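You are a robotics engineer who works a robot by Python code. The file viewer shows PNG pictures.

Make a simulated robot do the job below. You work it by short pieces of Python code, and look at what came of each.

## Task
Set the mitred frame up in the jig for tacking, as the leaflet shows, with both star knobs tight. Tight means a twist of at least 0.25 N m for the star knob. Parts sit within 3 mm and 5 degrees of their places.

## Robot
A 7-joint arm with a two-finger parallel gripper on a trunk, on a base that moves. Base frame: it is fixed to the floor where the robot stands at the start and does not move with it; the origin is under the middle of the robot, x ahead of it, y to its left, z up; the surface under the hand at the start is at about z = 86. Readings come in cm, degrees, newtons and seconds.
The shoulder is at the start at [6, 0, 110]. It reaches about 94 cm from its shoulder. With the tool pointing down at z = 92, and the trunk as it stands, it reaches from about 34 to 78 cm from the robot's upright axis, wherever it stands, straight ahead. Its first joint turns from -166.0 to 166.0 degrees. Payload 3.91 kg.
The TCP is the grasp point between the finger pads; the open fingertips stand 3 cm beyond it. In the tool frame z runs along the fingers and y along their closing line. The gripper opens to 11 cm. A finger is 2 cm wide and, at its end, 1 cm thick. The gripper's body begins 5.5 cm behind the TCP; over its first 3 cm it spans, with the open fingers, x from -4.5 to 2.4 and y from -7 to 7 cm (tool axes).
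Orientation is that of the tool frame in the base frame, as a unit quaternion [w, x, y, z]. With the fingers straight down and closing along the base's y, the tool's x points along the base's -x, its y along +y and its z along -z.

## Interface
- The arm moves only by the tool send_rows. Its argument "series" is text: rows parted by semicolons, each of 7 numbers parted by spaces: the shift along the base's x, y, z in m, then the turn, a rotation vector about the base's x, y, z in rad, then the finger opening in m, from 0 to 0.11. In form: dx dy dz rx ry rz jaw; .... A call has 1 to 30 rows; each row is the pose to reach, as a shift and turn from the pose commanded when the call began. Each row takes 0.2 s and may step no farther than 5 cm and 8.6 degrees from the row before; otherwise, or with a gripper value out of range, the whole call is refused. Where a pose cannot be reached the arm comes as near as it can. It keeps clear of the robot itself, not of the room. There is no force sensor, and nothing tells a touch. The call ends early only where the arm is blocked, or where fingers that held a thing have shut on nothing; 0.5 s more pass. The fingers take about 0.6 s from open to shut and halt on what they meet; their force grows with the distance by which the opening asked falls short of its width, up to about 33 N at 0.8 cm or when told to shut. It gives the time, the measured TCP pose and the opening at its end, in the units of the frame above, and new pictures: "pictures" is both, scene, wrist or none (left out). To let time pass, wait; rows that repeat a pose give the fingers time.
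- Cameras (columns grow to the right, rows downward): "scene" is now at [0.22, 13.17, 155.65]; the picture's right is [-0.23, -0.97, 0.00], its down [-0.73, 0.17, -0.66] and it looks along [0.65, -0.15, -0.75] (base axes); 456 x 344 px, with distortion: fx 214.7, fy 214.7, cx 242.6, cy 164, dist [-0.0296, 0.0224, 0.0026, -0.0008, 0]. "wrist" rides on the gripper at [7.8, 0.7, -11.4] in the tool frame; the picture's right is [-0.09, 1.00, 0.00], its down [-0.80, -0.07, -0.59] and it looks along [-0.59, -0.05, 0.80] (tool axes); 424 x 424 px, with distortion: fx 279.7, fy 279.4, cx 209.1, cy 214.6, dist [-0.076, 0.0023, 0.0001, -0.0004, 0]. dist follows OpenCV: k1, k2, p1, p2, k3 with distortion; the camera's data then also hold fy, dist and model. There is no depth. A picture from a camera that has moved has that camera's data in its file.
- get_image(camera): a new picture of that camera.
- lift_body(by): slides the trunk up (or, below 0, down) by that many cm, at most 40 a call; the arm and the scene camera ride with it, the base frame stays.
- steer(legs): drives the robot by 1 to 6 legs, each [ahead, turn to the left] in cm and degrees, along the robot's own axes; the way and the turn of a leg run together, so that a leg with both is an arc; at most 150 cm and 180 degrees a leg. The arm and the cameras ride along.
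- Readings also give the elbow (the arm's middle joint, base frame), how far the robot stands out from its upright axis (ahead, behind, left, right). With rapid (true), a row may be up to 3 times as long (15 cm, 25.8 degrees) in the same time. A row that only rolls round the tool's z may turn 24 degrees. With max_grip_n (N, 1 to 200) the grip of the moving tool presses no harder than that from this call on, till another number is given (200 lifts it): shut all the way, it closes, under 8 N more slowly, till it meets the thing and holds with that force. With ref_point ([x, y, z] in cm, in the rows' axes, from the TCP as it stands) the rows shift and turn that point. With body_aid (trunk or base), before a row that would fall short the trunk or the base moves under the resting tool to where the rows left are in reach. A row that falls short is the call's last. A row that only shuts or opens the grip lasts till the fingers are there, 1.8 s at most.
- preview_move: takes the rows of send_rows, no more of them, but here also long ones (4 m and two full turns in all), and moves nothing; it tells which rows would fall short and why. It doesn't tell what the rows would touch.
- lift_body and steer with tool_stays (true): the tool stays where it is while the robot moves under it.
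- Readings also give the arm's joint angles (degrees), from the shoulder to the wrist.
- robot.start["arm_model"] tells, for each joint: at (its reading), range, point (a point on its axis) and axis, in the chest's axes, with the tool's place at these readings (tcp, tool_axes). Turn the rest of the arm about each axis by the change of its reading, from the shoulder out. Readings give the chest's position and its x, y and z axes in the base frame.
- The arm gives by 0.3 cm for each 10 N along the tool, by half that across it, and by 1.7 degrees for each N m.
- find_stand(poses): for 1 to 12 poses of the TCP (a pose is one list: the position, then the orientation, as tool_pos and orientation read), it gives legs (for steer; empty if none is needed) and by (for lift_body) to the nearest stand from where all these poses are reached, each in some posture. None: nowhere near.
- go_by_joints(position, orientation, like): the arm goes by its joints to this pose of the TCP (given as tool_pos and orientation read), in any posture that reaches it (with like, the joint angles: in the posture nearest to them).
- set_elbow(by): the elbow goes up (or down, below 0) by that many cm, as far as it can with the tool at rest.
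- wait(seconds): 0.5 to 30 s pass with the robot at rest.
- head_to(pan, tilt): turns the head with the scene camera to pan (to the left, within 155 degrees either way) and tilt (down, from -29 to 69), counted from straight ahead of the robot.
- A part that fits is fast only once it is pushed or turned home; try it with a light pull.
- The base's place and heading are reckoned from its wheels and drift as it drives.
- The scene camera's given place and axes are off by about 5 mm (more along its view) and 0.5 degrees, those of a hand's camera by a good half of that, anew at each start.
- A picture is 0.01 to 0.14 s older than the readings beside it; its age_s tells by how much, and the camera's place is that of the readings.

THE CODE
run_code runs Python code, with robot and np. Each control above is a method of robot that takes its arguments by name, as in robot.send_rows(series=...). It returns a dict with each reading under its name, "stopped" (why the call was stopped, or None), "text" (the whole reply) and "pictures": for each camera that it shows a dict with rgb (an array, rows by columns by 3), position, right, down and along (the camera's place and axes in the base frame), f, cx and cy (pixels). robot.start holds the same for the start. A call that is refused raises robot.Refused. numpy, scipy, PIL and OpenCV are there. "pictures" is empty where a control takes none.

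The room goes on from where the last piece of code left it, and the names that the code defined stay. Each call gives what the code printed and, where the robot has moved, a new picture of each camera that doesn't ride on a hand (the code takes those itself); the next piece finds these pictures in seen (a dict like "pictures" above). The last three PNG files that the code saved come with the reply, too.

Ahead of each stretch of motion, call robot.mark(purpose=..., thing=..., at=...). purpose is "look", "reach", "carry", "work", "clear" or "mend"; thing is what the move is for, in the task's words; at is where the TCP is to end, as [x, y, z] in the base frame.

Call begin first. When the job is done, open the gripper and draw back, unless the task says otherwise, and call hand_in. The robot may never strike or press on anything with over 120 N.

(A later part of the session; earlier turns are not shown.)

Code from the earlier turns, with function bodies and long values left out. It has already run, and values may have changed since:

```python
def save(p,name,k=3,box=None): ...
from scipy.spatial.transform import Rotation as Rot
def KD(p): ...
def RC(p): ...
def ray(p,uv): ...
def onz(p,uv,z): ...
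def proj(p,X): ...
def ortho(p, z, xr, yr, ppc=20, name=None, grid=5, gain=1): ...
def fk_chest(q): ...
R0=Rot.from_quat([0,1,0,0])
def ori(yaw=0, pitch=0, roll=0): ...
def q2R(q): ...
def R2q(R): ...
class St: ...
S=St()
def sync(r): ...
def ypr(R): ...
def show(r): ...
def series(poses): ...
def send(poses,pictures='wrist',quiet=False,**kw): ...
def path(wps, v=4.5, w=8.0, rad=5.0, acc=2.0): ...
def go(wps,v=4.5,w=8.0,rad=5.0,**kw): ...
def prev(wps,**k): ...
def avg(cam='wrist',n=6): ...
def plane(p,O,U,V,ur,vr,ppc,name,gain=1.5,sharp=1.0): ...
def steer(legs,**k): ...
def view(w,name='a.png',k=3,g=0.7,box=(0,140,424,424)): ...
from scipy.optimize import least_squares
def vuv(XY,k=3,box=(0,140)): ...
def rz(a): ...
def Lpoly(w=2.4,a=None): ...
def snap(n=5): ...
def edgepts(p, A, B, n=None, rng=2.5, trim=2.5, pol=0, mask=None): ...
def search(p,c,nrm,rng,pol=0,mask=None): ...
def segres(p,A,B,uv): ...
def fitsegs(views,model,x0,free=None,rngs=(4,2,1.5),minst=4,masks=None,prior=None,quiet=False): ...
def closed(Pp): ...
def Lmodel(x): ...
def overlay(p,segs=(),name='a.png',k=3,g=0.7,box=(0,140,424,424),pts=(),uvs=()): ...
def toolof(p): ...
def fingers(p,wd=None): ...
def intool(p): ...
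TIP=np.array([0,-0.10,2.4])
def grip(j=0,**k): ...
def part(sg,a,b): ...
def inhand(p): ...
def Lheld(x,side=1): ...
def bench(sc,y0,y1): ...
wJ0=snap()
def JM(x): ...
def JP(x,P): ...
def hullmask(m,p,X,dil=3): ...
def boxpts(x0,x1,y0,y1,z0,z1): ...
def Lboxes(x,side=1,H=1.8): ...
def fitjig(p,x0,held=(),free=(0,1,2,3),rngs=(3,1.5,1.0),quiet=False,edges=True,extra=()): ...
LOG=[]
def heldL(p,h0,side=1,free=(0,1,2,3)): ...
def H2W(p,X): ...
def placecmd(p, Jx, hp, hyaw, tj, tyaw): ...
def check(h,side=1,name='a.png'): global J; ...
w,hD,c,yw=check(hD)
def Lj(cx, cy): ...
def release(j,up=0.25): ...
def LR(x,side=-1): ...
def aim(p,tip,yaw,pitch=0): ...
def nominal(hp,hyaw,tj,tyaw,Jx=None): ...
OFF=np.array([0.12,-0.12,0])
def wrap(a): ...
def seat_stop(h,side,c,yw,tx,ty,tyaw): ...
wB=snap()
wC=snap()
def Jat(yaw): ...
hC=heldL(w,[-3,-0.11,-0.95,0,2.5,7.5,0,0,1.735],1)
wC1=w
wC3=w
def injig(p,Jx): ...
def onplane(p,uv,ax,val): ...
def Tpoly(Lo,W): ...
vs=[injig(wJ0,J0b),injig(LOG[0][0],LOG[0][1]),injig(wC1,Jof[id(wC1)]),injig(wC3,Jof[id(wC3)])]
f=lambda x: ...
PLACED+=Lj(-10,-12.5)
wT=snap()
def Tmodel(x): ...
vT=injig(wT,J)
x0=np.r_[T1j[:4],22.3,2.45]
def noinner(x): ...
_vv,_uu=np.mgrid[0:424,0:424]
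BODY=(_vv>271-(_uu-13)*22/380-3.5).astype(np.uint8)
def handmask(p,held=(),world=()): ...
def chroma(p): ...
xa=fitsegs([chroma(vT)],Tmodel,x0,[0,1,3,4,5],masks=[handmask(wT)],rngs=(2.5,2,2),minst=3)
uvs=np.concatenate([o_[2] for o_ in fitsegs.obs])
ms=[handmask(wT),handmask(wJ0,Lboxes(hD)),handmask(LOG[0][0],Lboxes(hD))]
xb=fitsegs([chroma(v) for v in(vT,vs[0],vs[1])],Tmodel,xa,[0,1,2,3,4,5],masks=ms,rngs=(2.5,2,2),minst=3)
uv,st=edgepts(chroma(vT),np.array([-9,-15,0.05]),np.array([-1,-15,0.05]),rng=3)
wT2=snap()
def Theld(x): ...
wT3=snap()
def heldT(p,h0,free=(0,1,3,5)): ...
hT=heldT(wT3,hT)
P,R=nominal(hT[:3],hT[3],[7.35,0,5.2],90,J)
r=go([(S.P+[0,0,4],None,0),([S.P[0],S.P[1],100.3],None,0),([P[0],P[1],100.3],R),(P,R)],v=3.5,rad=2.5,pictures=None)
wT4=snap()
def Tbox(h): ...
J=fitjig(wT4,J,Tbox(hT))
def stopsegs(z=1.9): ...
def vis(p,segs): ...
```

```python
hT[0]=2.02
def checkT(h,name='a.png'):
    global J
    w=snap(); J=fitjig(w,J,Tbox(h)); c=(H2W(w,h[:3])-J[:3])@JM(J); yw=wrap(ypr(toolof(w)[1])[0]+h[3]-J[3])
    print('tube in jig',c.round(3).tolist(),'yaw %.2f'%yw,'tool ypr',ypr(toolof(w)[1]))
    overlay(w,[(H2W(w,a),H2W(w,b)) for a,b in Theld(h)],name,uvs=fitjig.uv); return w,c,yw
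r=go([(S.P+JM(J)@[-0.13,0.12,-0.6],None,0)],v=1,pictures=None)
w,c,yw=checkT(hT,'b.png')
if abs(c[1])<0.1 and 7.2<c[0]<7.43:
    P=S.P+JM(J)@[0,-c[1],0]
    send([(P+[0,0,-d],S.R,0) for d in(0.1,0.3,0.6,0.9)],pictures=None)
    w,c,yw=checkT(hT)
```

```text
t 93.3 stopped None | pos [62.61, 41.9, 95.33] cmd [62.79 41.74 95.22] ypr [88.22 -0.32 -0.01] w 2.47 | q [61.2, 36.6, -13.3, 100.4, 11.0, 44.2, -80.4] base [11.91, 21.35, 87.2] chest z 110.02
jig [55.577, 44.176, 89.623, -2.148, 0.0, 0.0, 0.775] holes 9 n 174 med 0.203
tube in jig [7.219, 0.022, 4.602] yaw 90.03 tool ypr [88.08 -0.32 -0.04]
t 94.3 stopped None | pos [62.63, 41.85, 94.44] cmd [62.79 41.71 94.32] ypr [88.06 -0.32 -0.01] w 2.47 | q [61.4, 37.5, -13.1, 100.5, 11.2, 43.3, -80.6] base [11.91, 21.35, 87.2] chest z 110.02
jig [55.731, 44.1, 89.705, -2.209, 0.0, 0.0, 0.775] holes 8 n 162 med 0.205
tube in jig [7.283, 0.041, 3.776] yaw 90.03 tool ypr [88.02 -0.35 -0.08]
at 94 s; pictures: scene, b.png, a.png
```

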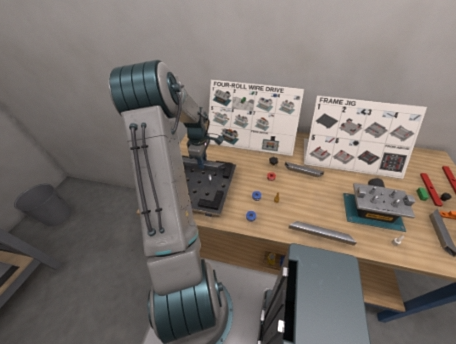

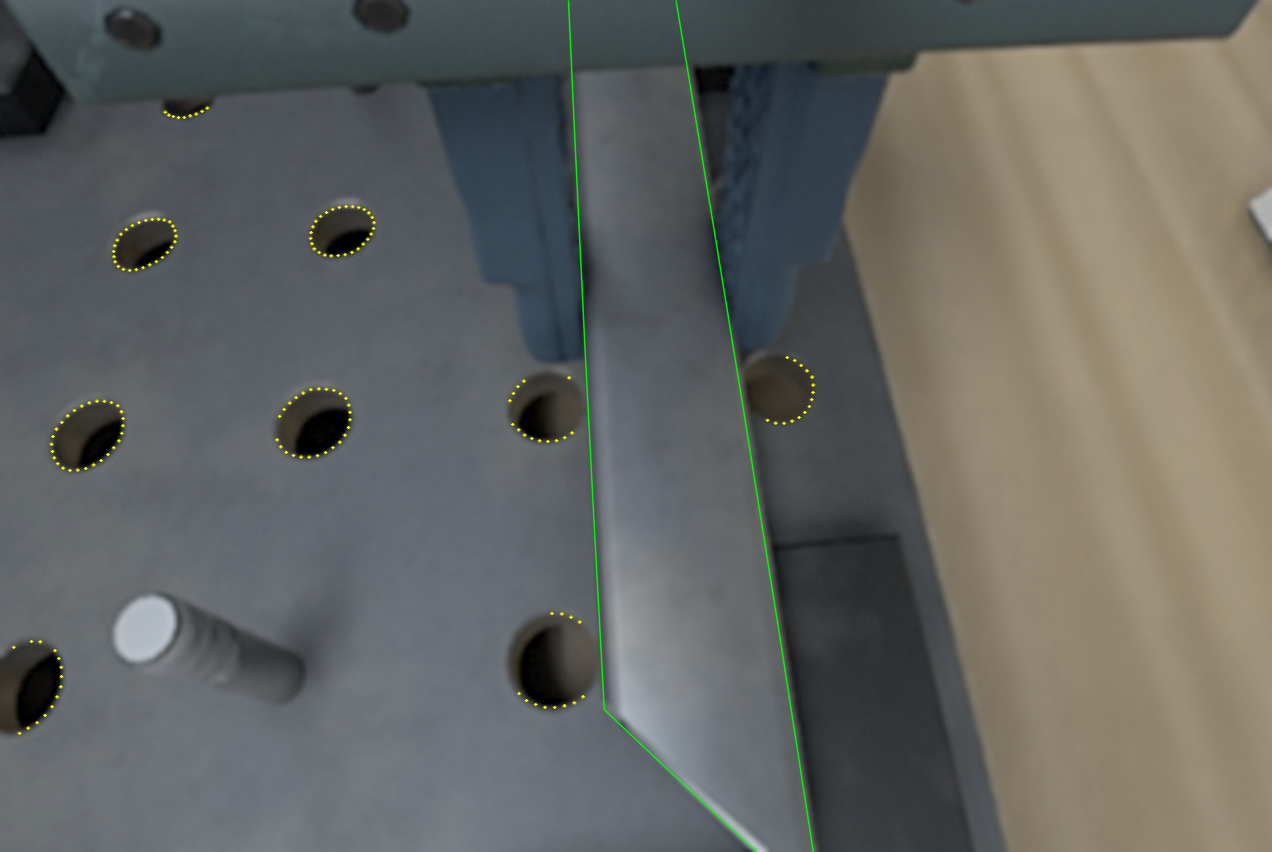

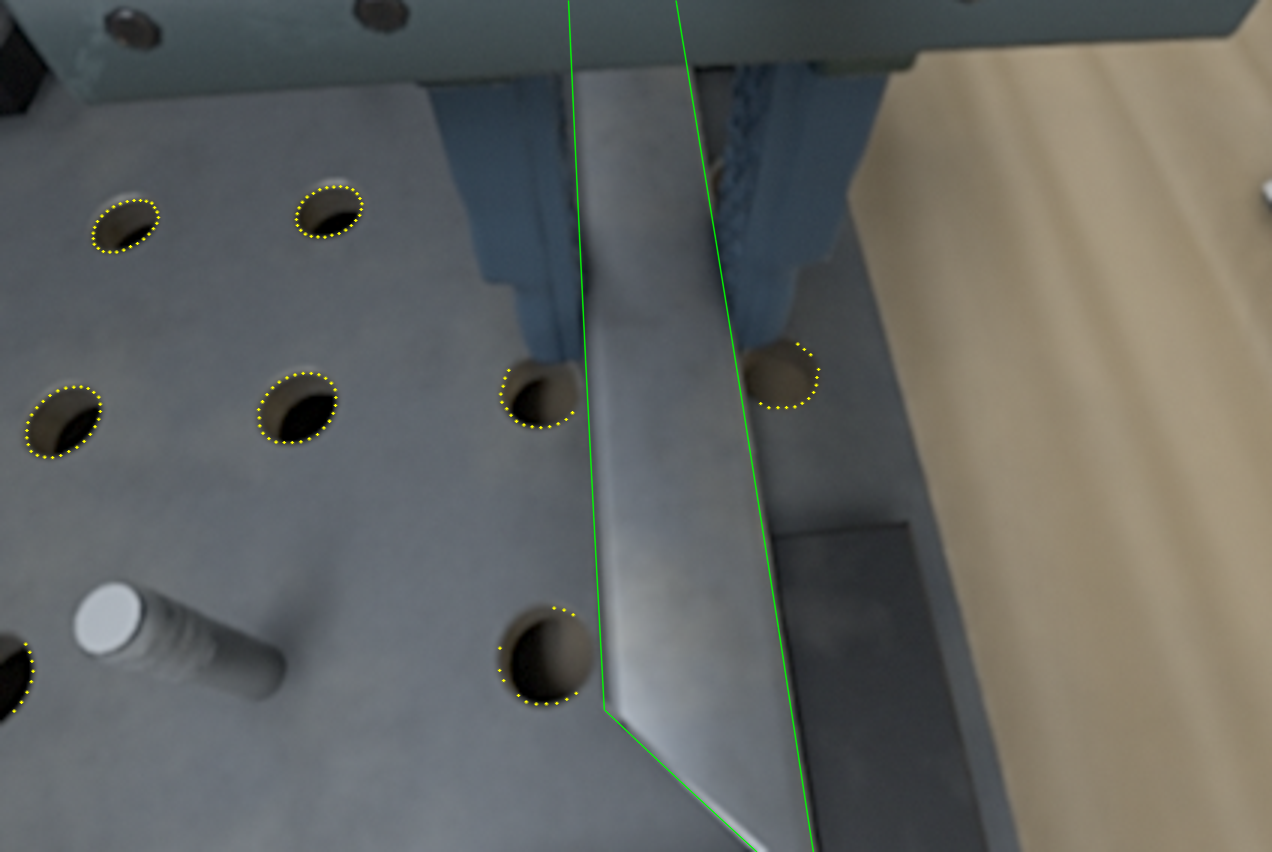

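```python
P=S.P.copy(); ex=JM(J)@[1,0,0]
send([(P+ex*a+[0,0,-d],S.R,0) for a,d in((0.08,0.2),(0.18,0.55),(0.26,0.9),(0.26,1.15),(0.26,1.3))],pictures=None)
w,c,yw=checkT(hT)
```

```text
t 95.6 stopped None | pos [62.92, 41.83, 93.14] cmd [63.05 41.7  93.02] ypr [88.22 -0.32 -0.01] w 2.47 | q [61.9, 39.0, -12.6, 100.3, 11.5, 42.0, -81.0] base [11.91, 21.35, 87.2] chest z 110.02
jig [55.822, 44.127, 89.836, -2.223, 0.0, 0.0, 0.775] holes 6 n 125 med 0.188
tube in jig [7.467, -0.012, 2.409] yaw 90.16 tool ypr [88.13 -0.15 -0.04]
at 96 s; pictures: scene, a.png
```

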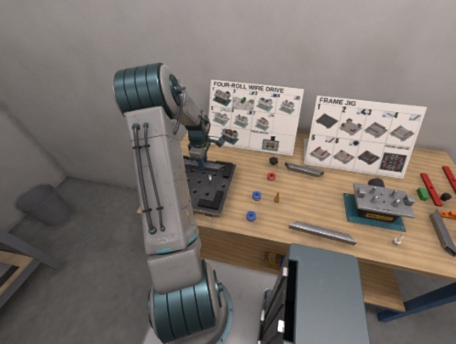

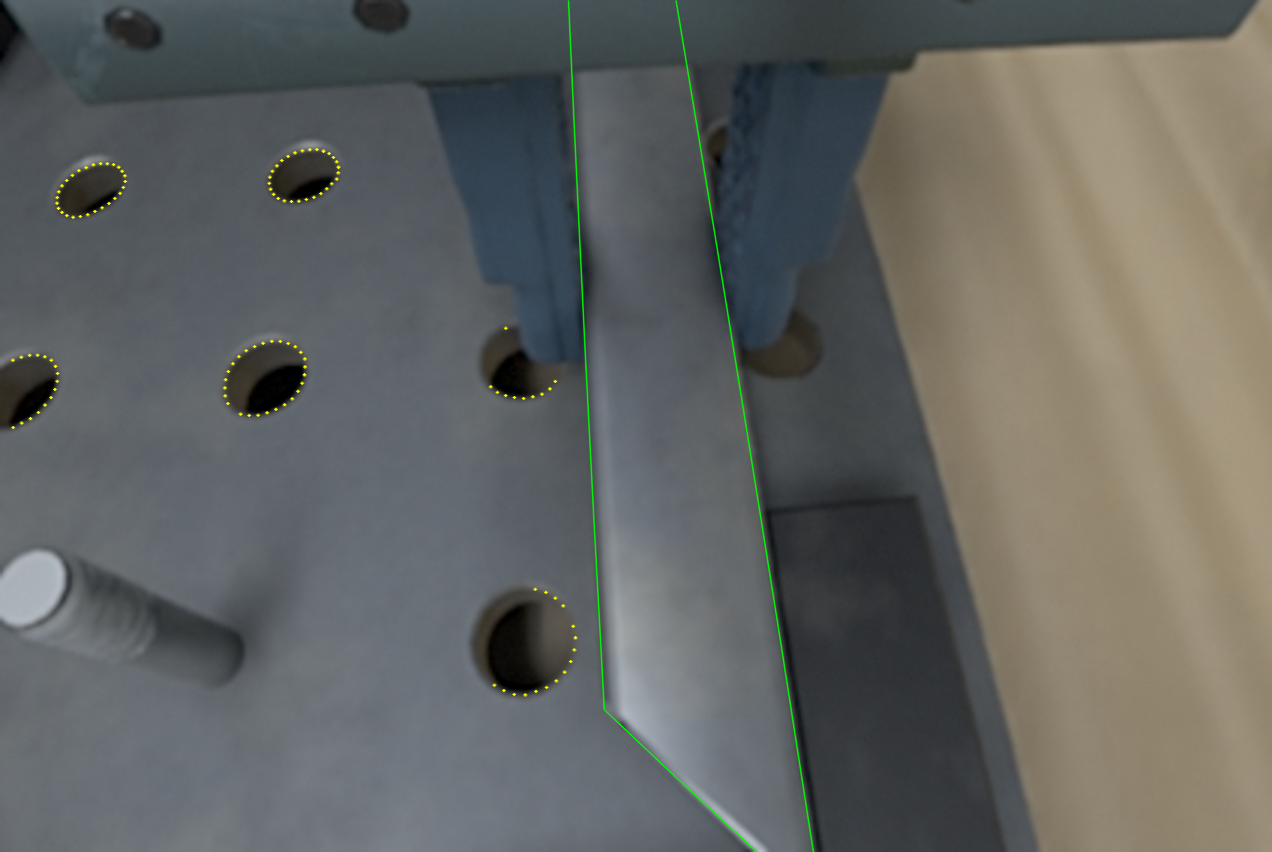

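```python
wT6=w
def T3(x):
    Pp=Tpoly(x[4],x[5])@rz(x[3]).T+x[:3]; m=closed(Pp); b=closed(Pp-[0,0,x[6]]); return m+[b[2]]
ztop=88.72
a=onz(wC,vuv([(1168,712),(1037,75)]),ztop); print(a,np.linalg.norm(a[0]-a[1]))
d=a[0]-a[1]; yw2=np.degrees(np.arctan2(d[1],d[0])); T2=np.r_[a.mean(0)-rz(yw2)@[0,1.24,0],yw2,22.3,2.47,2.3]
for uv,A_ in(((1126,720),a[0]),((1012,135),a[1])):
    o=least_squares(lambda h:proj(wC,A_-[0,0,h[0]])-vuv([uv])[0],[2]); print(o.x,o.fun)
print(T2)
T2[6]=2.0
overlay(wC,T3(T2),'a.png',5,box=(290,140,424,424))
view(wC,'b.png',5,box=(290,140,424,424))
```

```text
[[ 45.     2.94  88.72]
 [ 42.91 -14.42  88.72]] 17.48582653030055
[1.75] [-0.02 -0.1 ]
[2.72] [1.59 0.83]
[45.19 -5.89 88.72 83.13 22.3   2.47  2.3 ]
at 96 s; pictures: a.png, b.png
```

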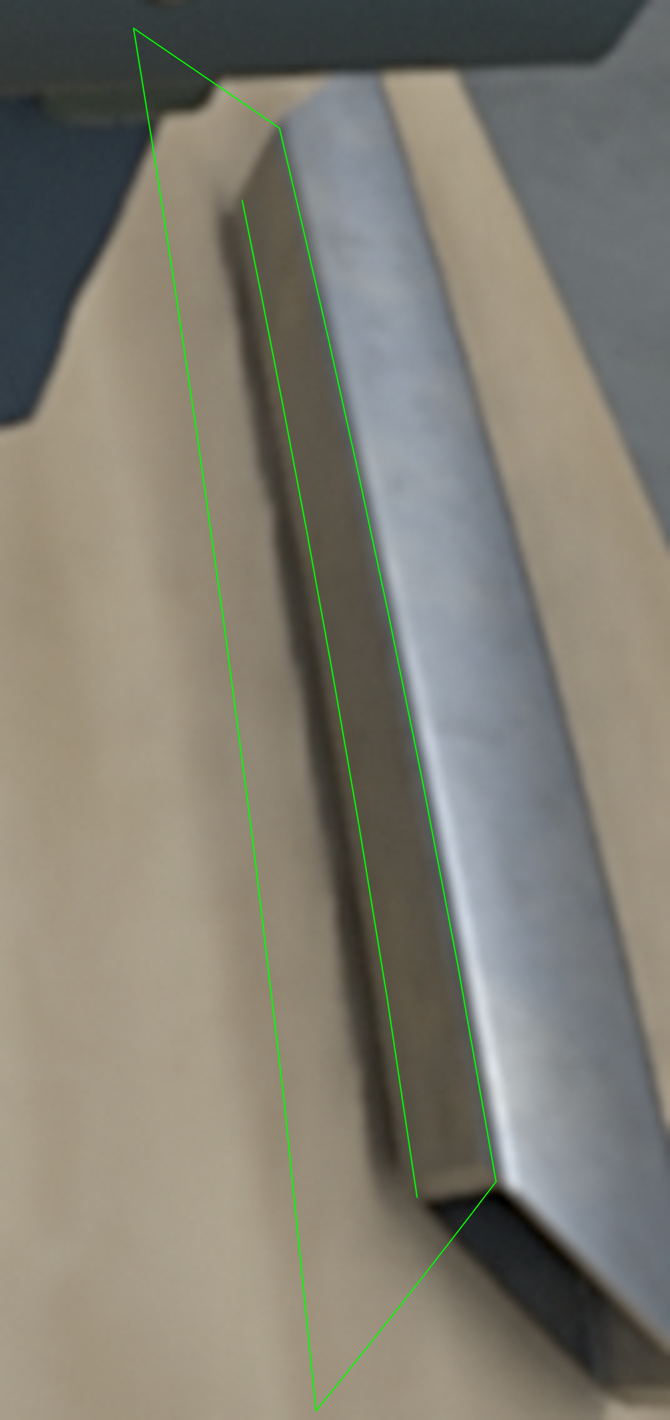

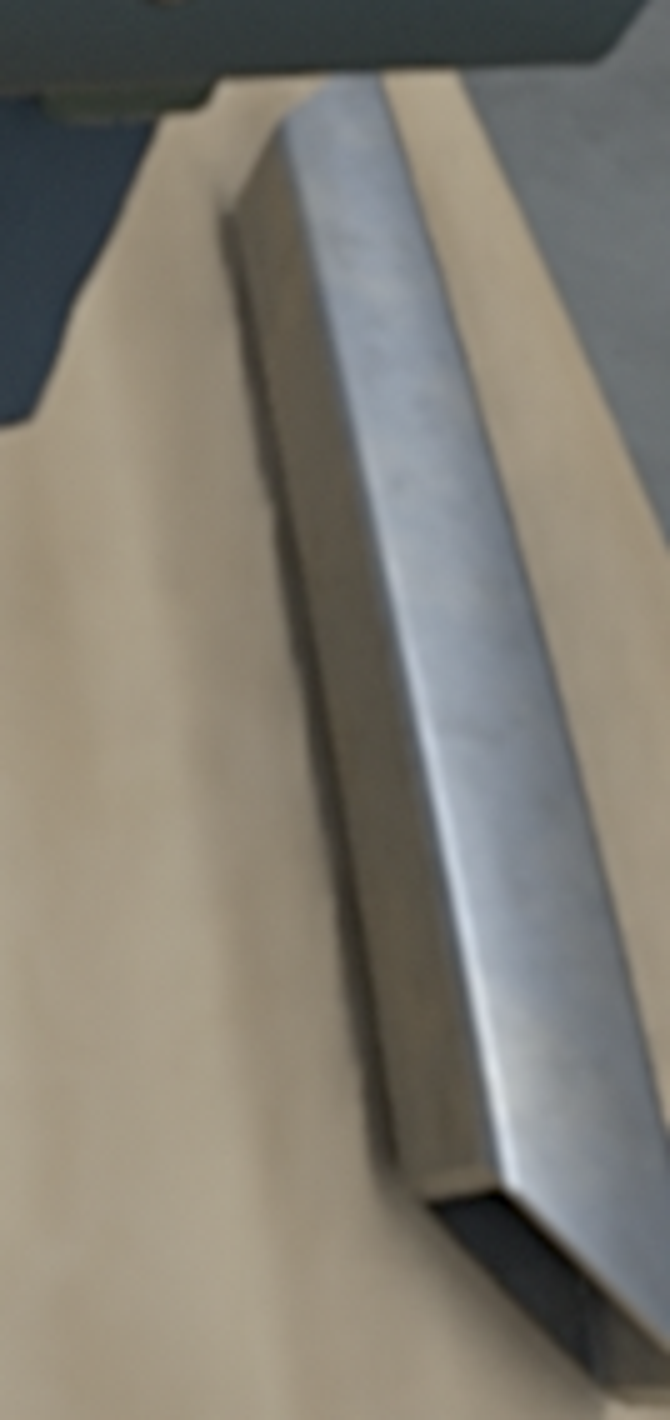

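```python
P=S.P.copy()
send([(P+ex*0.04+[0,0,-d],S.R,0) for d in(0.12,0.25)],pictures=None)
w,c,yw=checkT(hT)
```

```text
t 96.1 stopped None | pos [62.93, 41.84, 93.13] cmd [63.09 41.7  92.77] ypr [88.22 -0.32 -0.01] w 2.47 | q [61.9, 39.1, -12.6, 100.2, 11.5, 42.0, -81.0] base [11.91, 21.35, 87.2] chest z 110.02
jig [55.825, 44.13, 89.846, -2.175, 0.0, 0.0, 0.775] holes 6 n 127 med 0.199
tube in jig [7.465, -0.013, 2.388] yaw 90.11 tool ypr [88.13 -0.16 -0.04]
at 96 s; pictures: scene, a.png
```

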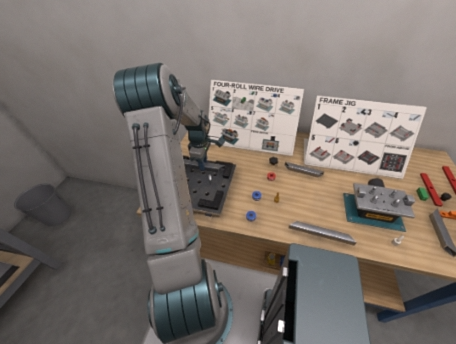

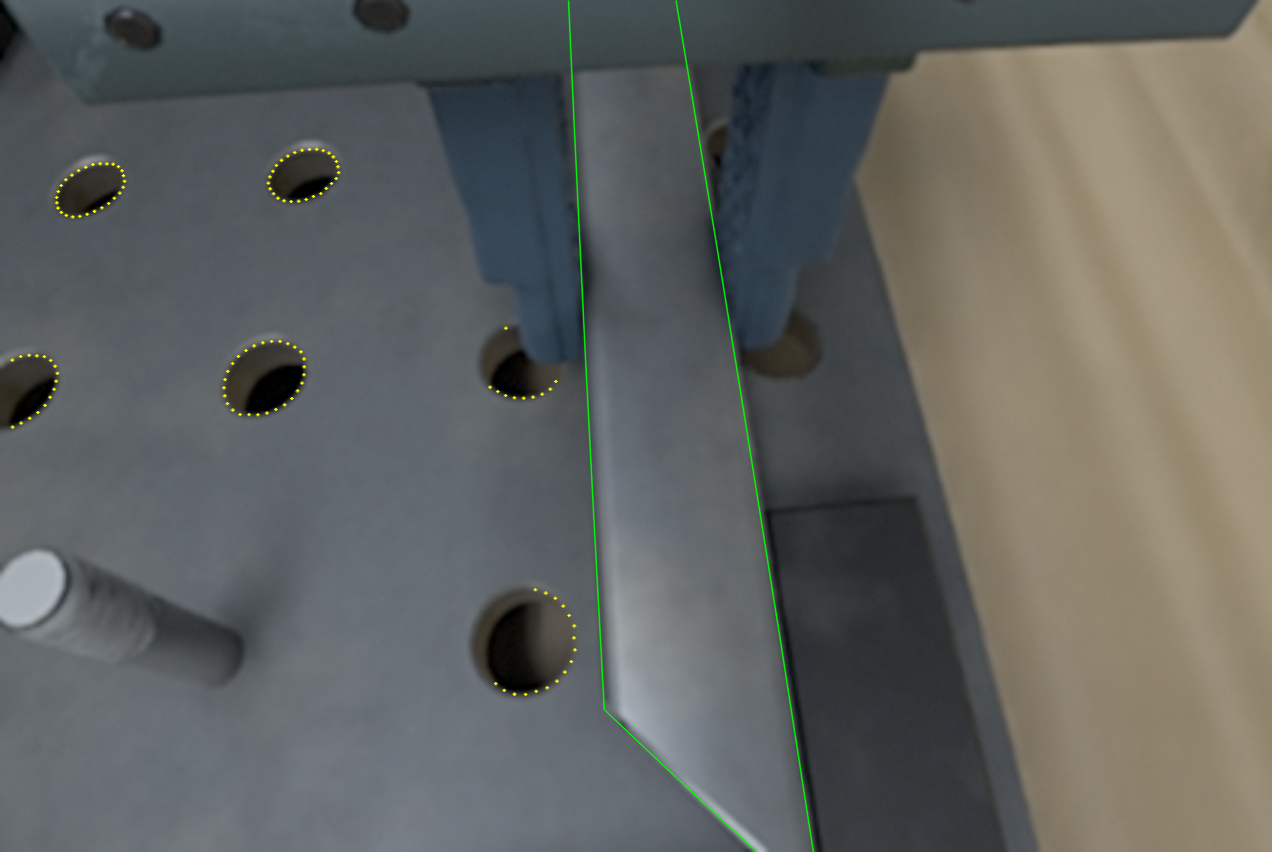

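```python
robot.mark(purpose='clear',thing='long frame tube',at=(S.P+[0,0,7]).tolist())
S_P=S.P-ex*0.05+[0,0,0.3]; send([(S_P,S.R,0),(S_P,S.R,4.2)],pictures=None)
PLACED.append(boxpts(6.15,8.75,-11.2,11.2,0,2.6))
T2=np.array([42.72,-5.59,88.72,-96.87,22.35,2.47])
G=T2[:3]+rz(T2[3])@[-2,0.1,0]+OFF
robot.mark(purpose='reach',thing='long frame tube',at=[G[0],G[1],89.5])
mid=(S.P+G)/2
wps=[([S.P[0],S.P[1],100],None,None),([mid[0],mid[1],100],ori(-4),4.2),([G[0],G[1],97.5],ori(T2[3]),4.2)]
prev(wps)
r=go(wps,rad=3,pictures=None)
wU=snap()
T2=fitsegs([chroma(wU)],Tmodel,T2,[0,1,3,4,5],masks=[handmask(wU)],rngs=(8,4,2,2),minst=3)
overlay(wU,Tmodel(T2))
```

```text
t 96.8 stopped None | pos [62.89, 41.79, 93.18] cmd [63.04 41.71 93.07] ypr [88.22 -0.24  0.08] w 4.15 | q [61.8, 39.0, -12.6, 100.1, 11.5, 42.1, -80.9] base [11.91, 21.35, 87.2] chest z 110.01
27 would fall short: row 26, 27 (row 26: the arm would meet the robot's body; short by 0.6 cm and 113.0 degrees; another posture of the arm reaches the last pose; with body_aid the robot looks for a place from which the rows are in reach)
t 102.8 stopped None | pos [42.9, -3.59, 97.48] cmd [43.18 -3.74 97.5 ] ypr [-96.81   0.09  -0.08] w 4.15 | q [86.8, 37.8, -58.8, 118.0, 43.6, 49.3, 13.3] base [11.91, 21.35, 87.2] chest z 110.02
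fit [42.786, -5.813, 88.72, -96.814, 22.462, 2.418] n 352 med 0.103 rms 0.424
at 103 s; pictures: scene, a.png
```

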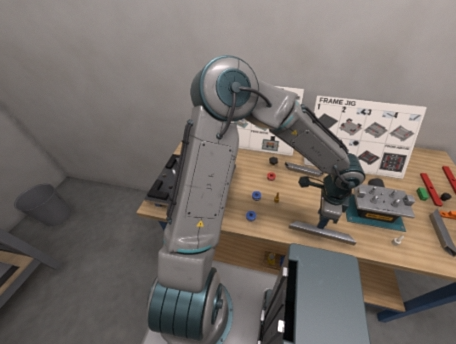

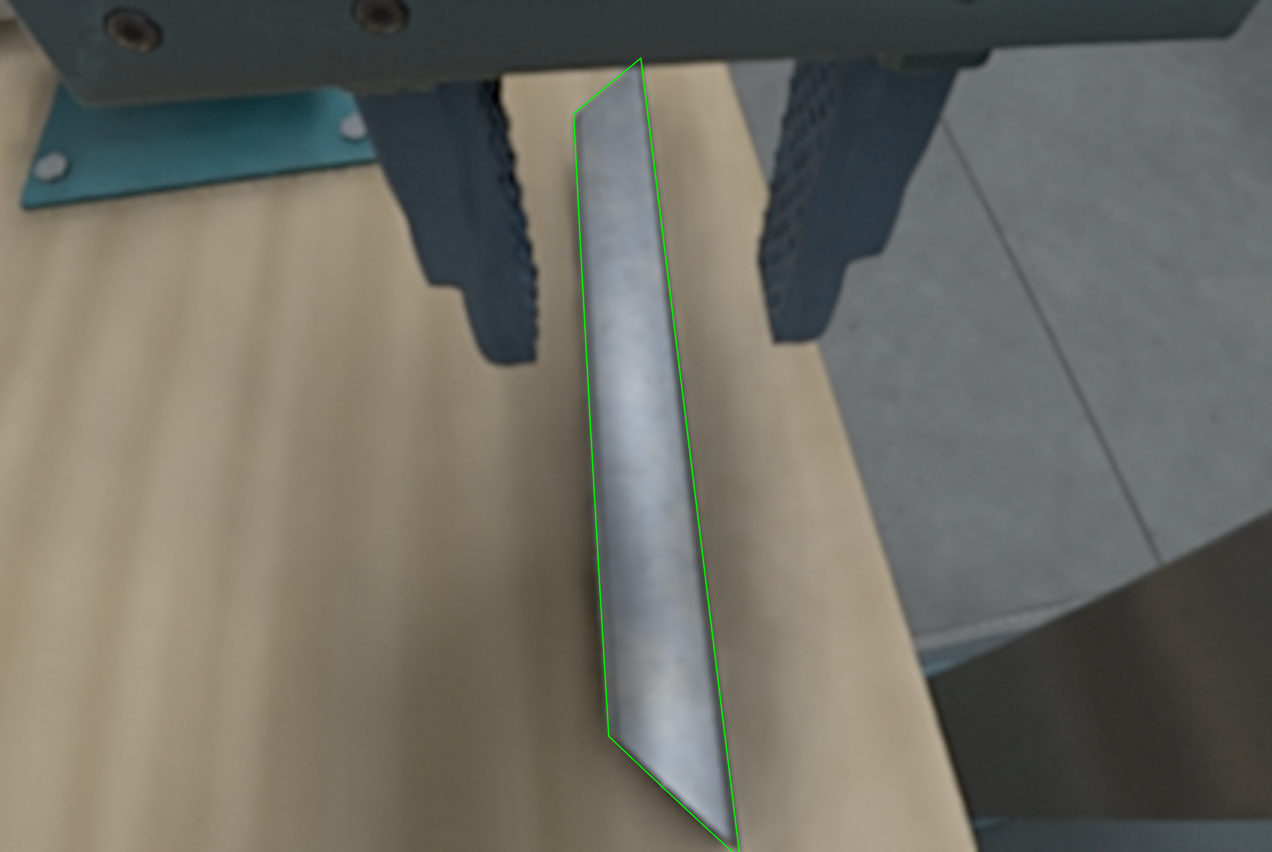

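```python
def series(poses):
    out=[]; last=np.zeros(3)
    for P,R,j in poses:
        d=(np.array(P)-S.P)/100; rv=(R*S.R.inv()).as_rotvec(); a=np.linalg.norm(rv)
        if a>1e-6:
            cs=[rv*(a+2*np.pi*k)/a for k in(-1,0,1)]; rv=min(cs,key=lambda c_:np.linalg.norm(c_-last))
        last=rv; out.append(' '.join('%.5f'%v for v in list(d)+list(rv)+[j/100]))
    return '; '.join(out)
T2[4:6]=22.35,2.45
T2=fitsegs([chroma(wU)],Tmodel,T2,[0,1,2,3],masks=[handmask(wU)],rngs=(2,2),minst=3)
P,R=aim(wU,T2[:3]+rz(T2[3])@[-2,0,-1.55],T2[3]-0.05)
robot.mark(purpose='reach',thing='long frame tube',at=P.tolist())
pt=path([(P,R,4.2)],v=2.5); r=send(pt+[(P,R,0)],pictures=None)
wU2=snap(); hU=fitsegs([chroma(inhand(wU2))],Theld,[2,-0.09,-0.9,0,22.35,2.42,0],[0,1,3,5],masks=[handmask(wU2)],rngs=(5,2,2),minst=3)
hU2=heldT(wU2,hU); overlay(inhand(wU2),Theld(hU),'b.png')
```

```text
fit [42.801, -5.767, 88.7, -96.84, 22.35, 2.45] n 354 med 0.174 rms 0.468
t 104.6 stopped None | pos [43.29, -3.91, 89.67] cmd [43.4  -3.96 89.51] ypr [-96.81   0.01  -0.16] w 2.48 | q [94.3, 45.2, -48.4, 118.9, 53.5, 41.1, 6.1] base [11.91, 21.35, 87.2] chest z 110.02
fit [2.022, -0.128, -0.9, -0.113, 22.35, 2.368, 0.0] n 192 med 0.1 rms 0.397
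fit [2.022, -0.128, -0.9, -0.112, 22.35, 2.368, 0.0] n 191 med 0.101 rms 0.379
fit [2.119, -0.128, -0.9, -0.112, 22.35, 2.368, 0.0] n 45 med 0.025 rms 0.183
at 105 s; pictures: scene, b.png
```

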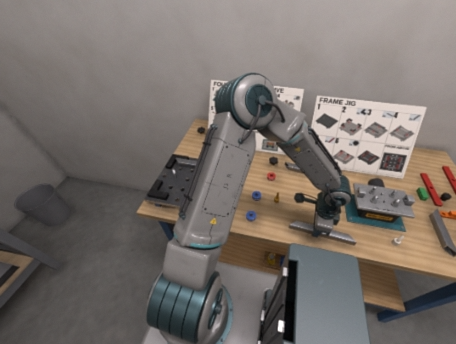

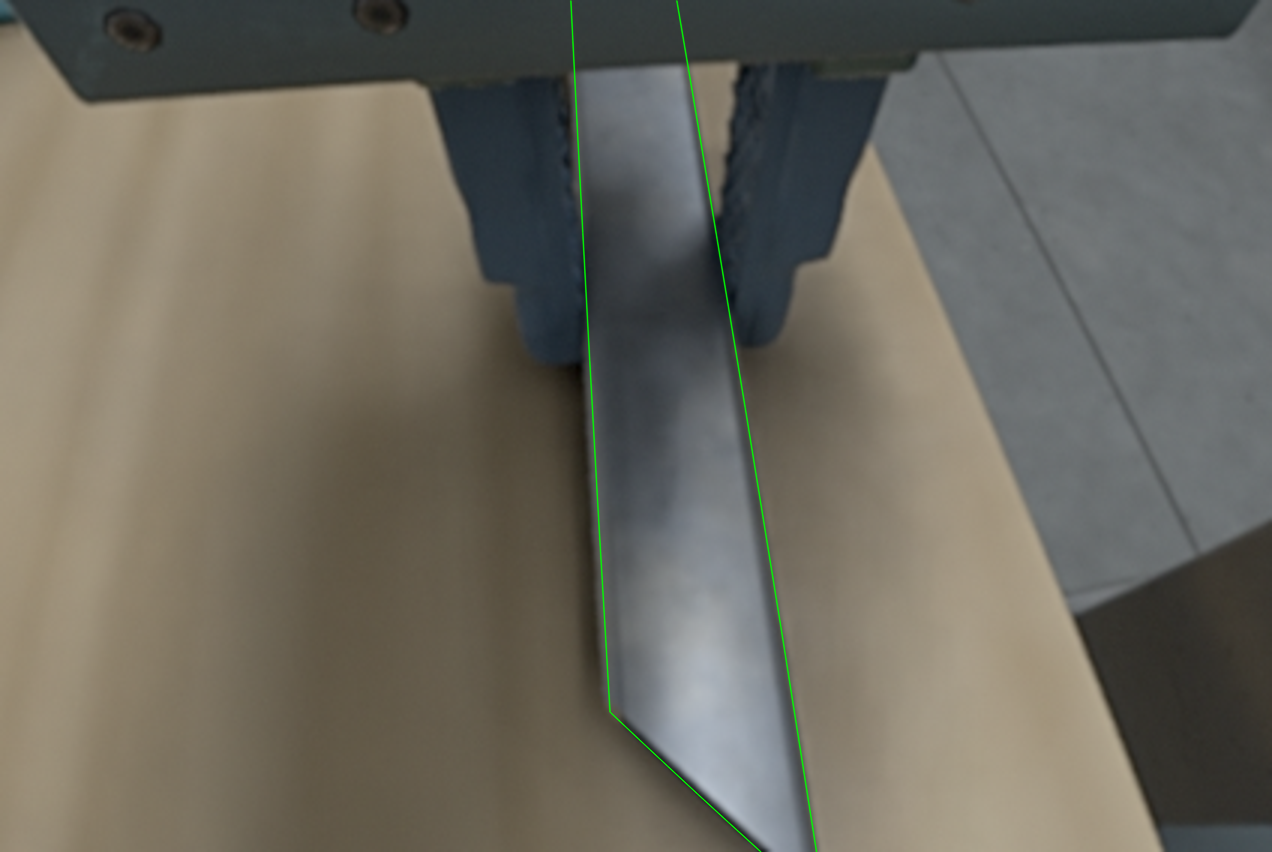

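```python
hU=np.array([2.0,-0.095,-0.9,-0.15,22.35,2.40,0])
J=Jat(-92); P,R=nominal(hU[:3],hU[3]+0.1,[-7.28,0,4.85],-90,J); print(P)
robot.mark(purpose='carry',thing='long frame tube',at=(P-[0,0,2.5]).tolist())
r=go([([S.P[0],S.P[1],99],None,0),([P[0],P[1],99],R),(P,R)],v=4,rad=3.5,pictures=None)
w,c,yw=checkT(hU)
```

```text
[48.1  46.19 95.47]
t 108.7 stopped None | pos [47.97, 46.46, 95.64] cmd [48.1  46.19 95.47] ypr [-92.11   0.    -0.16] w 2.48 | q [9.5, 39.8, -62.1, 124.3, 50.5, 47.2, 75.1] base [11.91, 21.35, 87.2] chest z 110.1
jig [55.13, 43.974, 89.826, -2.21, 0.0, 0.0, 0.775] holes 9 n 165 med 0.196
tube in jig [-7.502, 0.113, 4.893] yaw -90.02 tool ypr [-92.08  -0.13  -0.11]
at 109 s; pictures: scene, a.png
```

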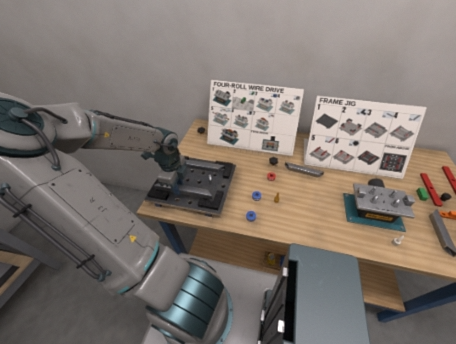

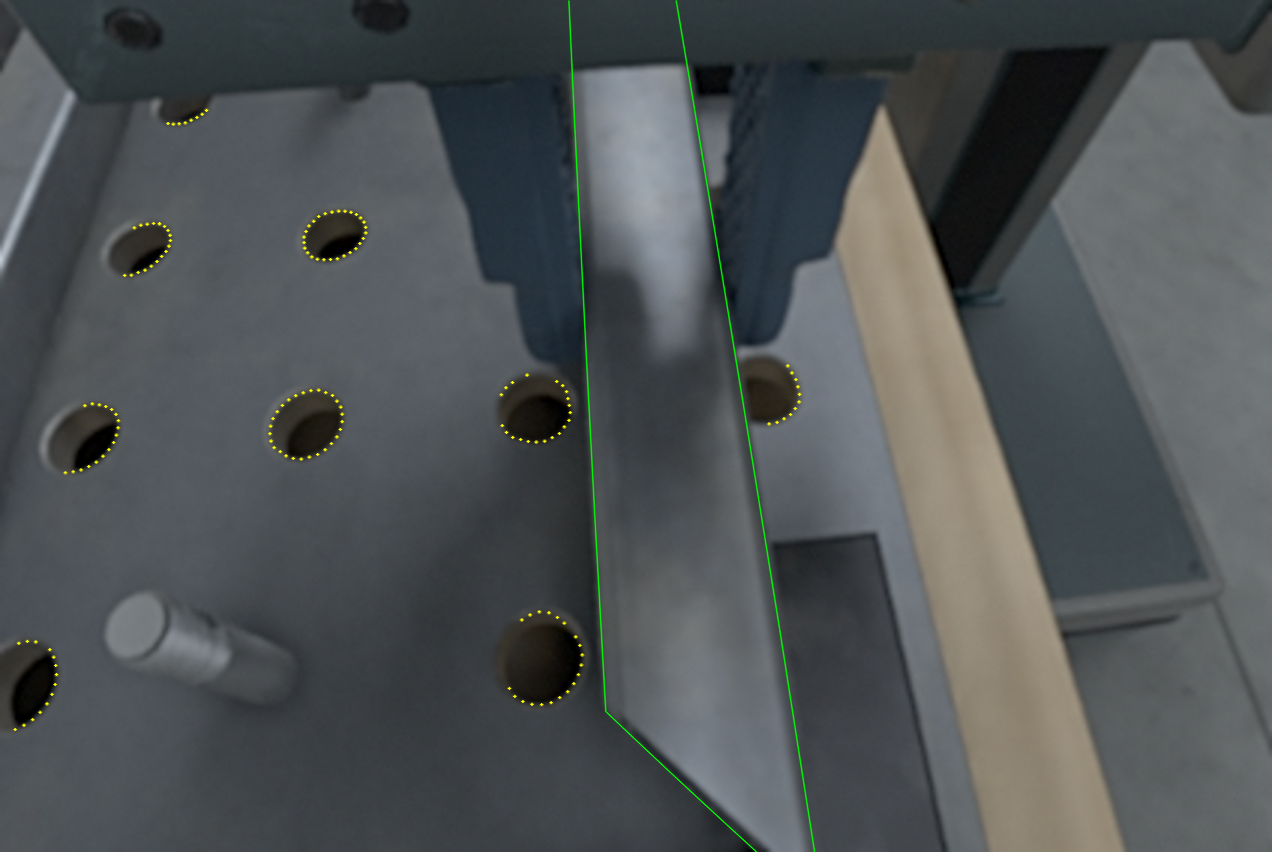

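```python
wBase=w
r=go([(S.P+JM(J)@[0.2,-0.1,-0.42],None,0)],v=1,pictures=None)
w,c,yw=checkT(hU,'b.png')
if abs(c[1])<0.1 and 7.15<-c[0]<7.4:
    P=S.P+JM(J)@[0,-c[1]*0.8,0]
    send([(P+[0,0,-d],S.R,0) for d in(0.1,0.3,0.6,0.8)],pictures=None)
    w,c,yw=checkT(hU)
```

```text
t 109.6 stopped None | pos [48.1, 46.18, 95.21] cmd [48.3  46.09 95.05] ypr [-92.11   0.    -0.16] w 2.48 | q [10.4, 40.2, -61.4, 124.4, 51.1, 46.7, 74.4] base [11.91, 21.35, 87.2] chest z 110.09
jig [55.236, 44.078, 89.764, -2.291, 0.0, 0.0, 0.775] holes 8 n 151 med 0.215
tube in jig [-7.361, -0.084, 4.453] yaw -90.05 tool ypr [-92.19  -0.13  -0.01]
t 110.5 stopped None | pos [48.19, 46.19, 94.43] cmd [48.3  46.15 94.25] ypr [-92.11  -0.08  -0.08] w 2.48 | q [11.2, 40.9, -60.3, 124.4, 52.1, 46.1, 73.7] base [11.91, 21.35, 87.2] chest z 110.09
jig [55.172, 43.959, 89.825, -2.387, 0.0, 0.0, 0.775] holes 8 n 141 med 0.212
tube in jig [-7.31, -0.053, 3.734] yaw -89.97 tool ypr [-92.2   -0.01  -0.01]
at 111 s; pictures: scene, b.png, a.png
```

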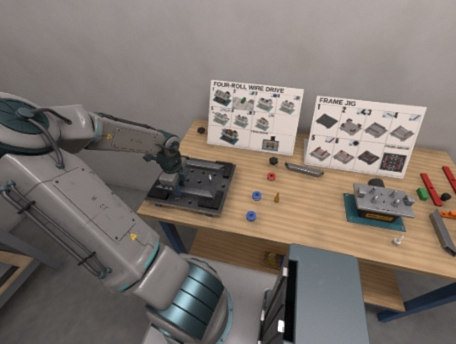

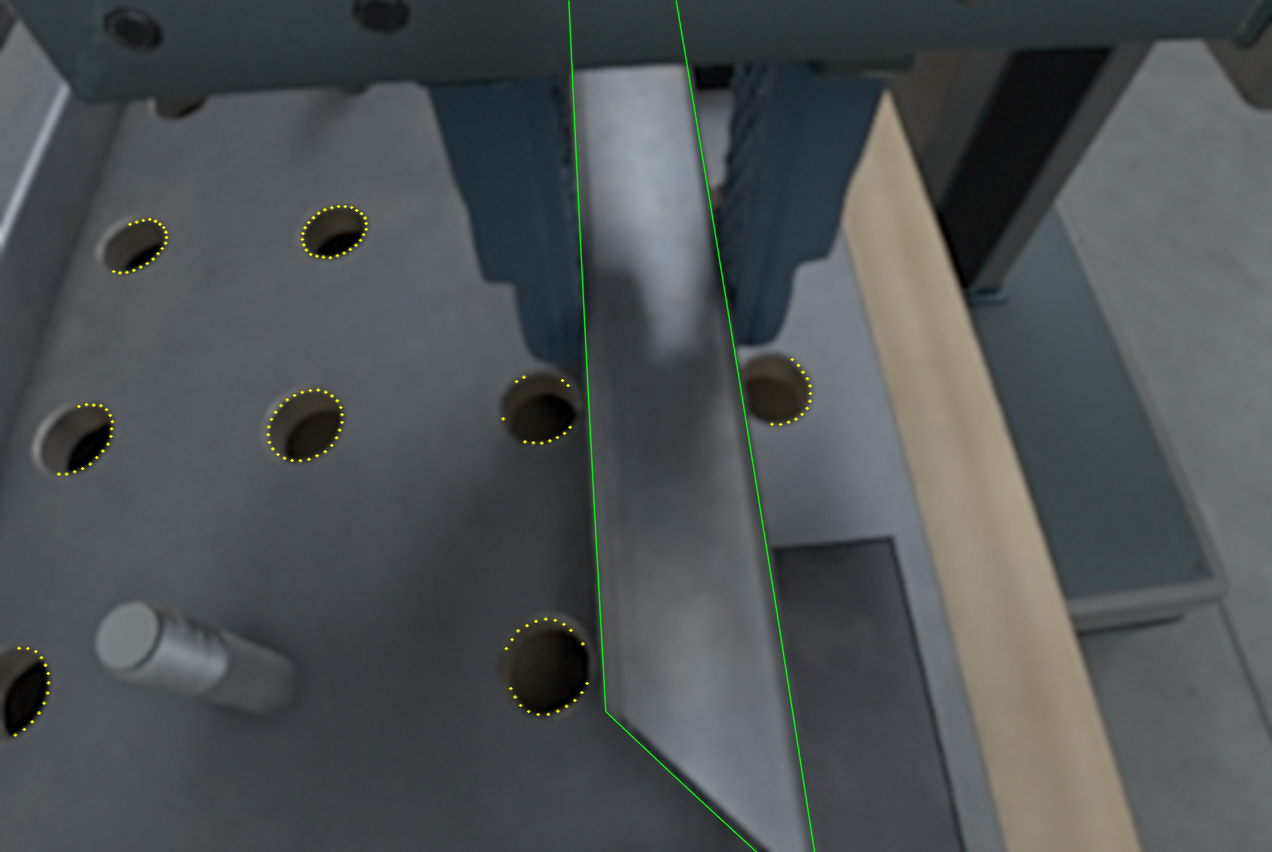

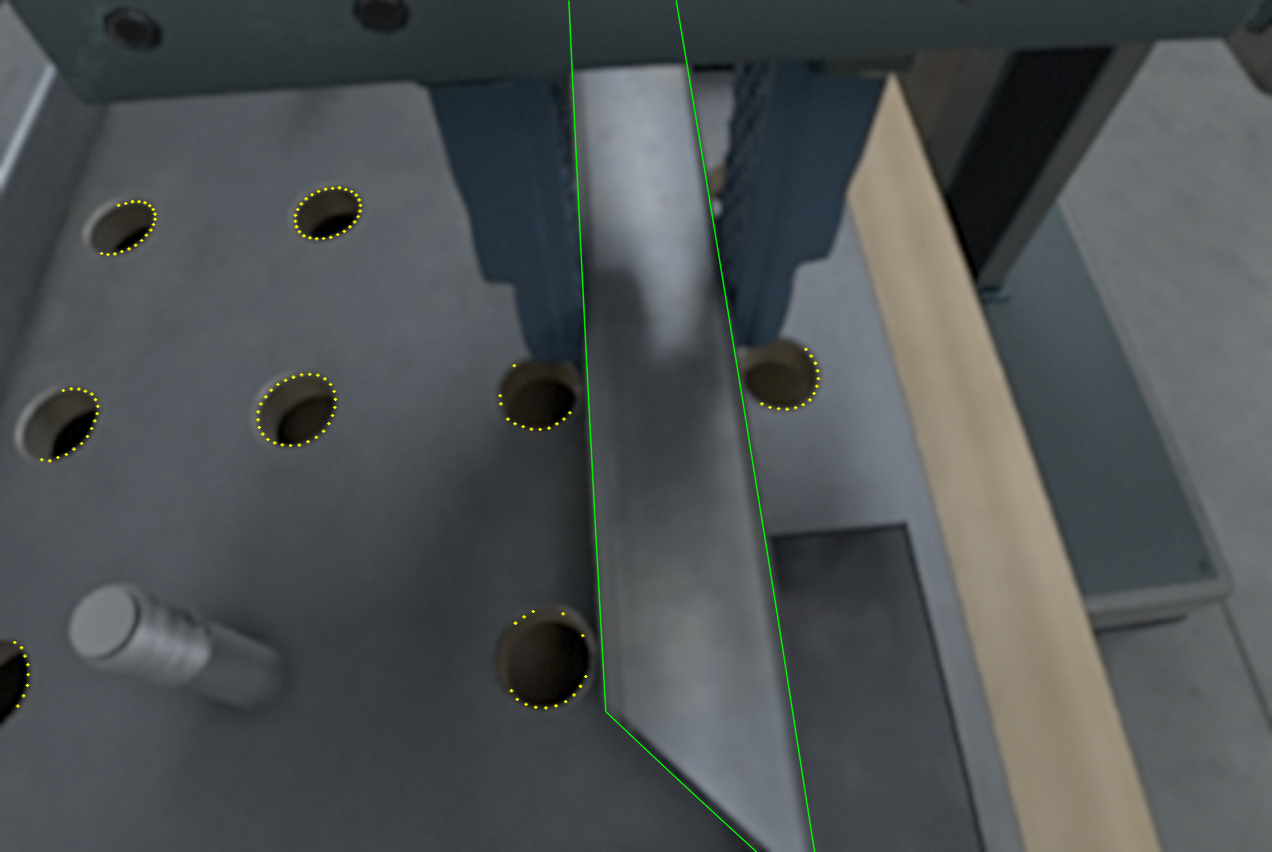

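```python
P=S.P.copy()+JM(J)@[0,0.02,0]; ex=JM(J)@[-1,0,0]
send([(P+ex*a+[0,0,-d],S.R,0) for a,d in((0.08,0.2),(0.18,0.55),(0.27,0.9),(0.28,1.2),(0.28,1.4),(0.28,1.52))],pictures=None)
w,c,yw=checkT(hU)
# base corner, short tube 1
for z in(20,25,30,35): print(z,(onz(wBase,vuv([(1218,585),(1055,205),(1055,603)]),z)-[11.91,21.35,0])@rz(87.2))
a=onz(wC,vuv([(82,222),(108,297)]),88.75); b=onz(wB,vuv([(1188,209)]),88.75); print(a,b,np.linalg.norm(a[0]-b))
```

```text
t 111.9 stopped None | pos [47.97, 46.28, 93.07] cmd [48.02 46.18 92.73] ypr [-92.11  -0.     0.  ] w 2.48 | q [12.4, 41.9, -58.2, 125.0, 54.2, 44.3, 72.3] base [11.91, 21.35, 87.2] chest z 110.1
jig [55.211, 43.993, 89.883, -2.281, 0.0, 0.0, 0.775] holes 7 n 130 med 0.192
tube in jig [-7.504, -0.026, 2.323] yaw -89.91 tool ypr [-92.04   0.09   0.03]
20 [[ 22.32  24.1   20.  ]
 [-25.62  23.87  20.  ]
 [ 21.97   6.51  20.  ]]
25 [[ 23.03  20.69  25.  ]
 [-22.16  20.47  25.  ]
 [ 22.69   4.11  25.  ]]
30 [[ 23.73  17.28  30.  ]
 [-18.71  17.07  30.  ]
 [ 23.41   1.71  30.  ]]
35 [[ 24.43  13.86  35.  ]
 [-15.25  13.67  35.  ]
 [ 24.13  -0.69  35.  ]]
[[70.66 -8.88 88.75]
 [68.99 -6.52 88.75]] [73.8   7.43 88.75] 16.61485656765245
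at 112 s; pictures: scene, a.png
```

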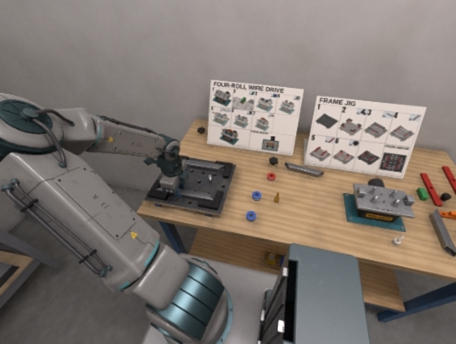

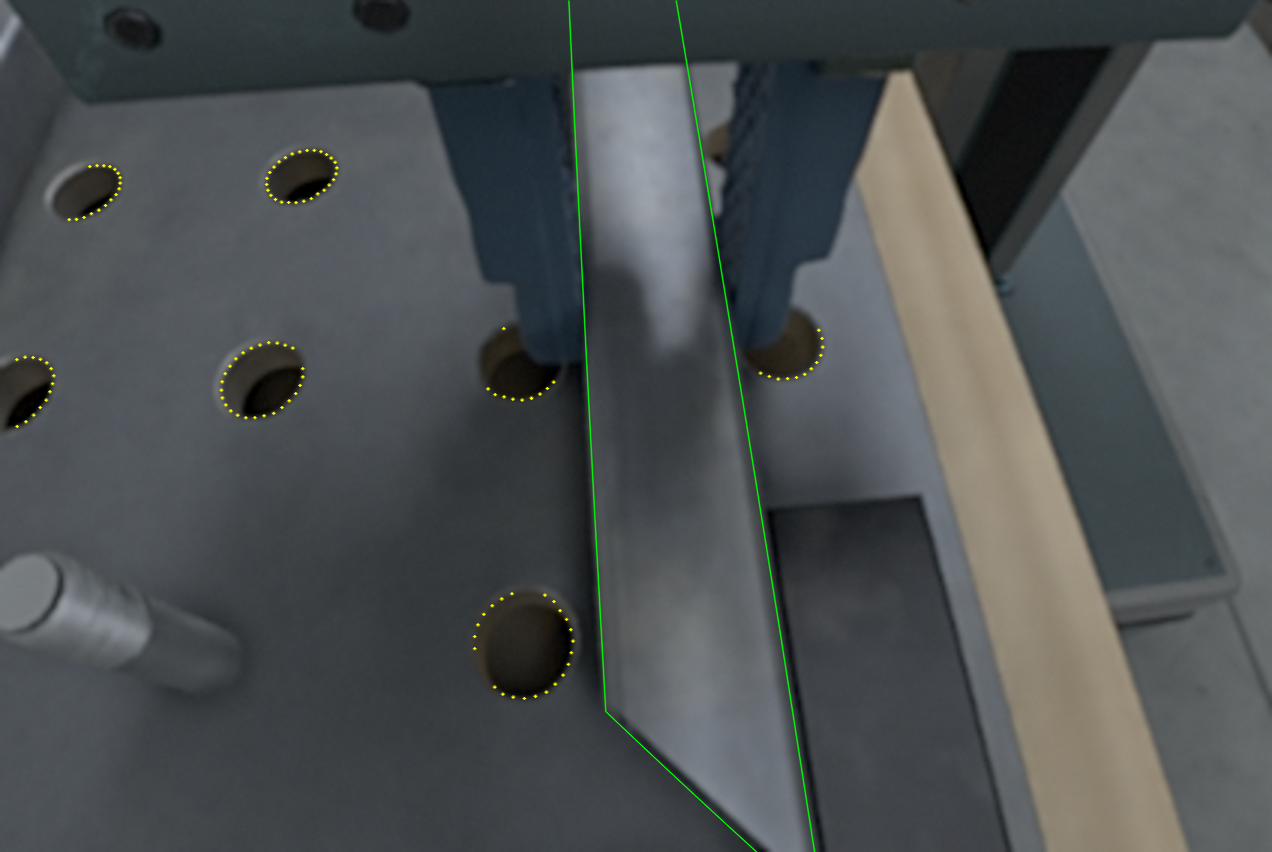

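```python
robot.mark(purpose='clear',thing='long frame tube',at=(S.P+[0,0,7]).tolist())
S_P=S.P-ex*0.05+[0,0,0.2]; send([(S_P,S.R,0),(S_P,S.R,4.2)],pictures=None)
PLACED.append(boxpts(-8.75,-6.15,-11.2,11.2,0,2.6))
S1=np.array([71.0,-0.3,88.72,79.1,17.35,2.45]); hy=S1[3]-180
G=S1[:3]+rz(hy)@[-2.1,0.1,0]+OFF
robot.mark(purpose='reach',thing='short frame tube',at=[G[0],G[1],89.5])
wps=[([S.P[0],S.P[1],100.5],None,None),([G[0],G[1],100],ori(hy),4.2),([G[0],G[1],97],)]
assert 'every row' in prev(wps)['text']
r=go(wps,rad=3,pictures=None)
wV=snap()
S1=fitsegs([chroma(wV)],Tmodel,S1,[0,1,3,4,5],masks=[handmask(wV)],rngs=(8,4,2,2),minst=3)
overlay(wV,Tmodel(S1)); print(r['elbow'])
```

```text
t 112.7 stopped None | pos [47.95, 46.3, 93.05] cmd [48.07 46.18 92.93] ypr [-92.11  -0.     0.  ] w 4.15 | q [12.4, 41.9, -58.2, 125.0, 54.2, 44.4, 72.2] base [11.91, 21.35, 87.2] chest z 110.09
15 every row is in reach
t 116.1 stopped None | pos [71.59, 1.82, 97.15] cmd [71.62  1.62 97.  ] ypr [-100.62   -0.06   -0.25] w 4.15 | q [85.0, 61.9, -53.7, 67.8, 48.2, 72.4, 51.7] base [11.91, 21.35, 87.2] chest z 110.07
fit [71.06, -0.339, 88.72, 79.474, 17.596, 2.411] n 292 med 0.201 rms 0.49
[47.07, 25.74, 126.18]
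at 116 s; pictures: scene, a.png
```

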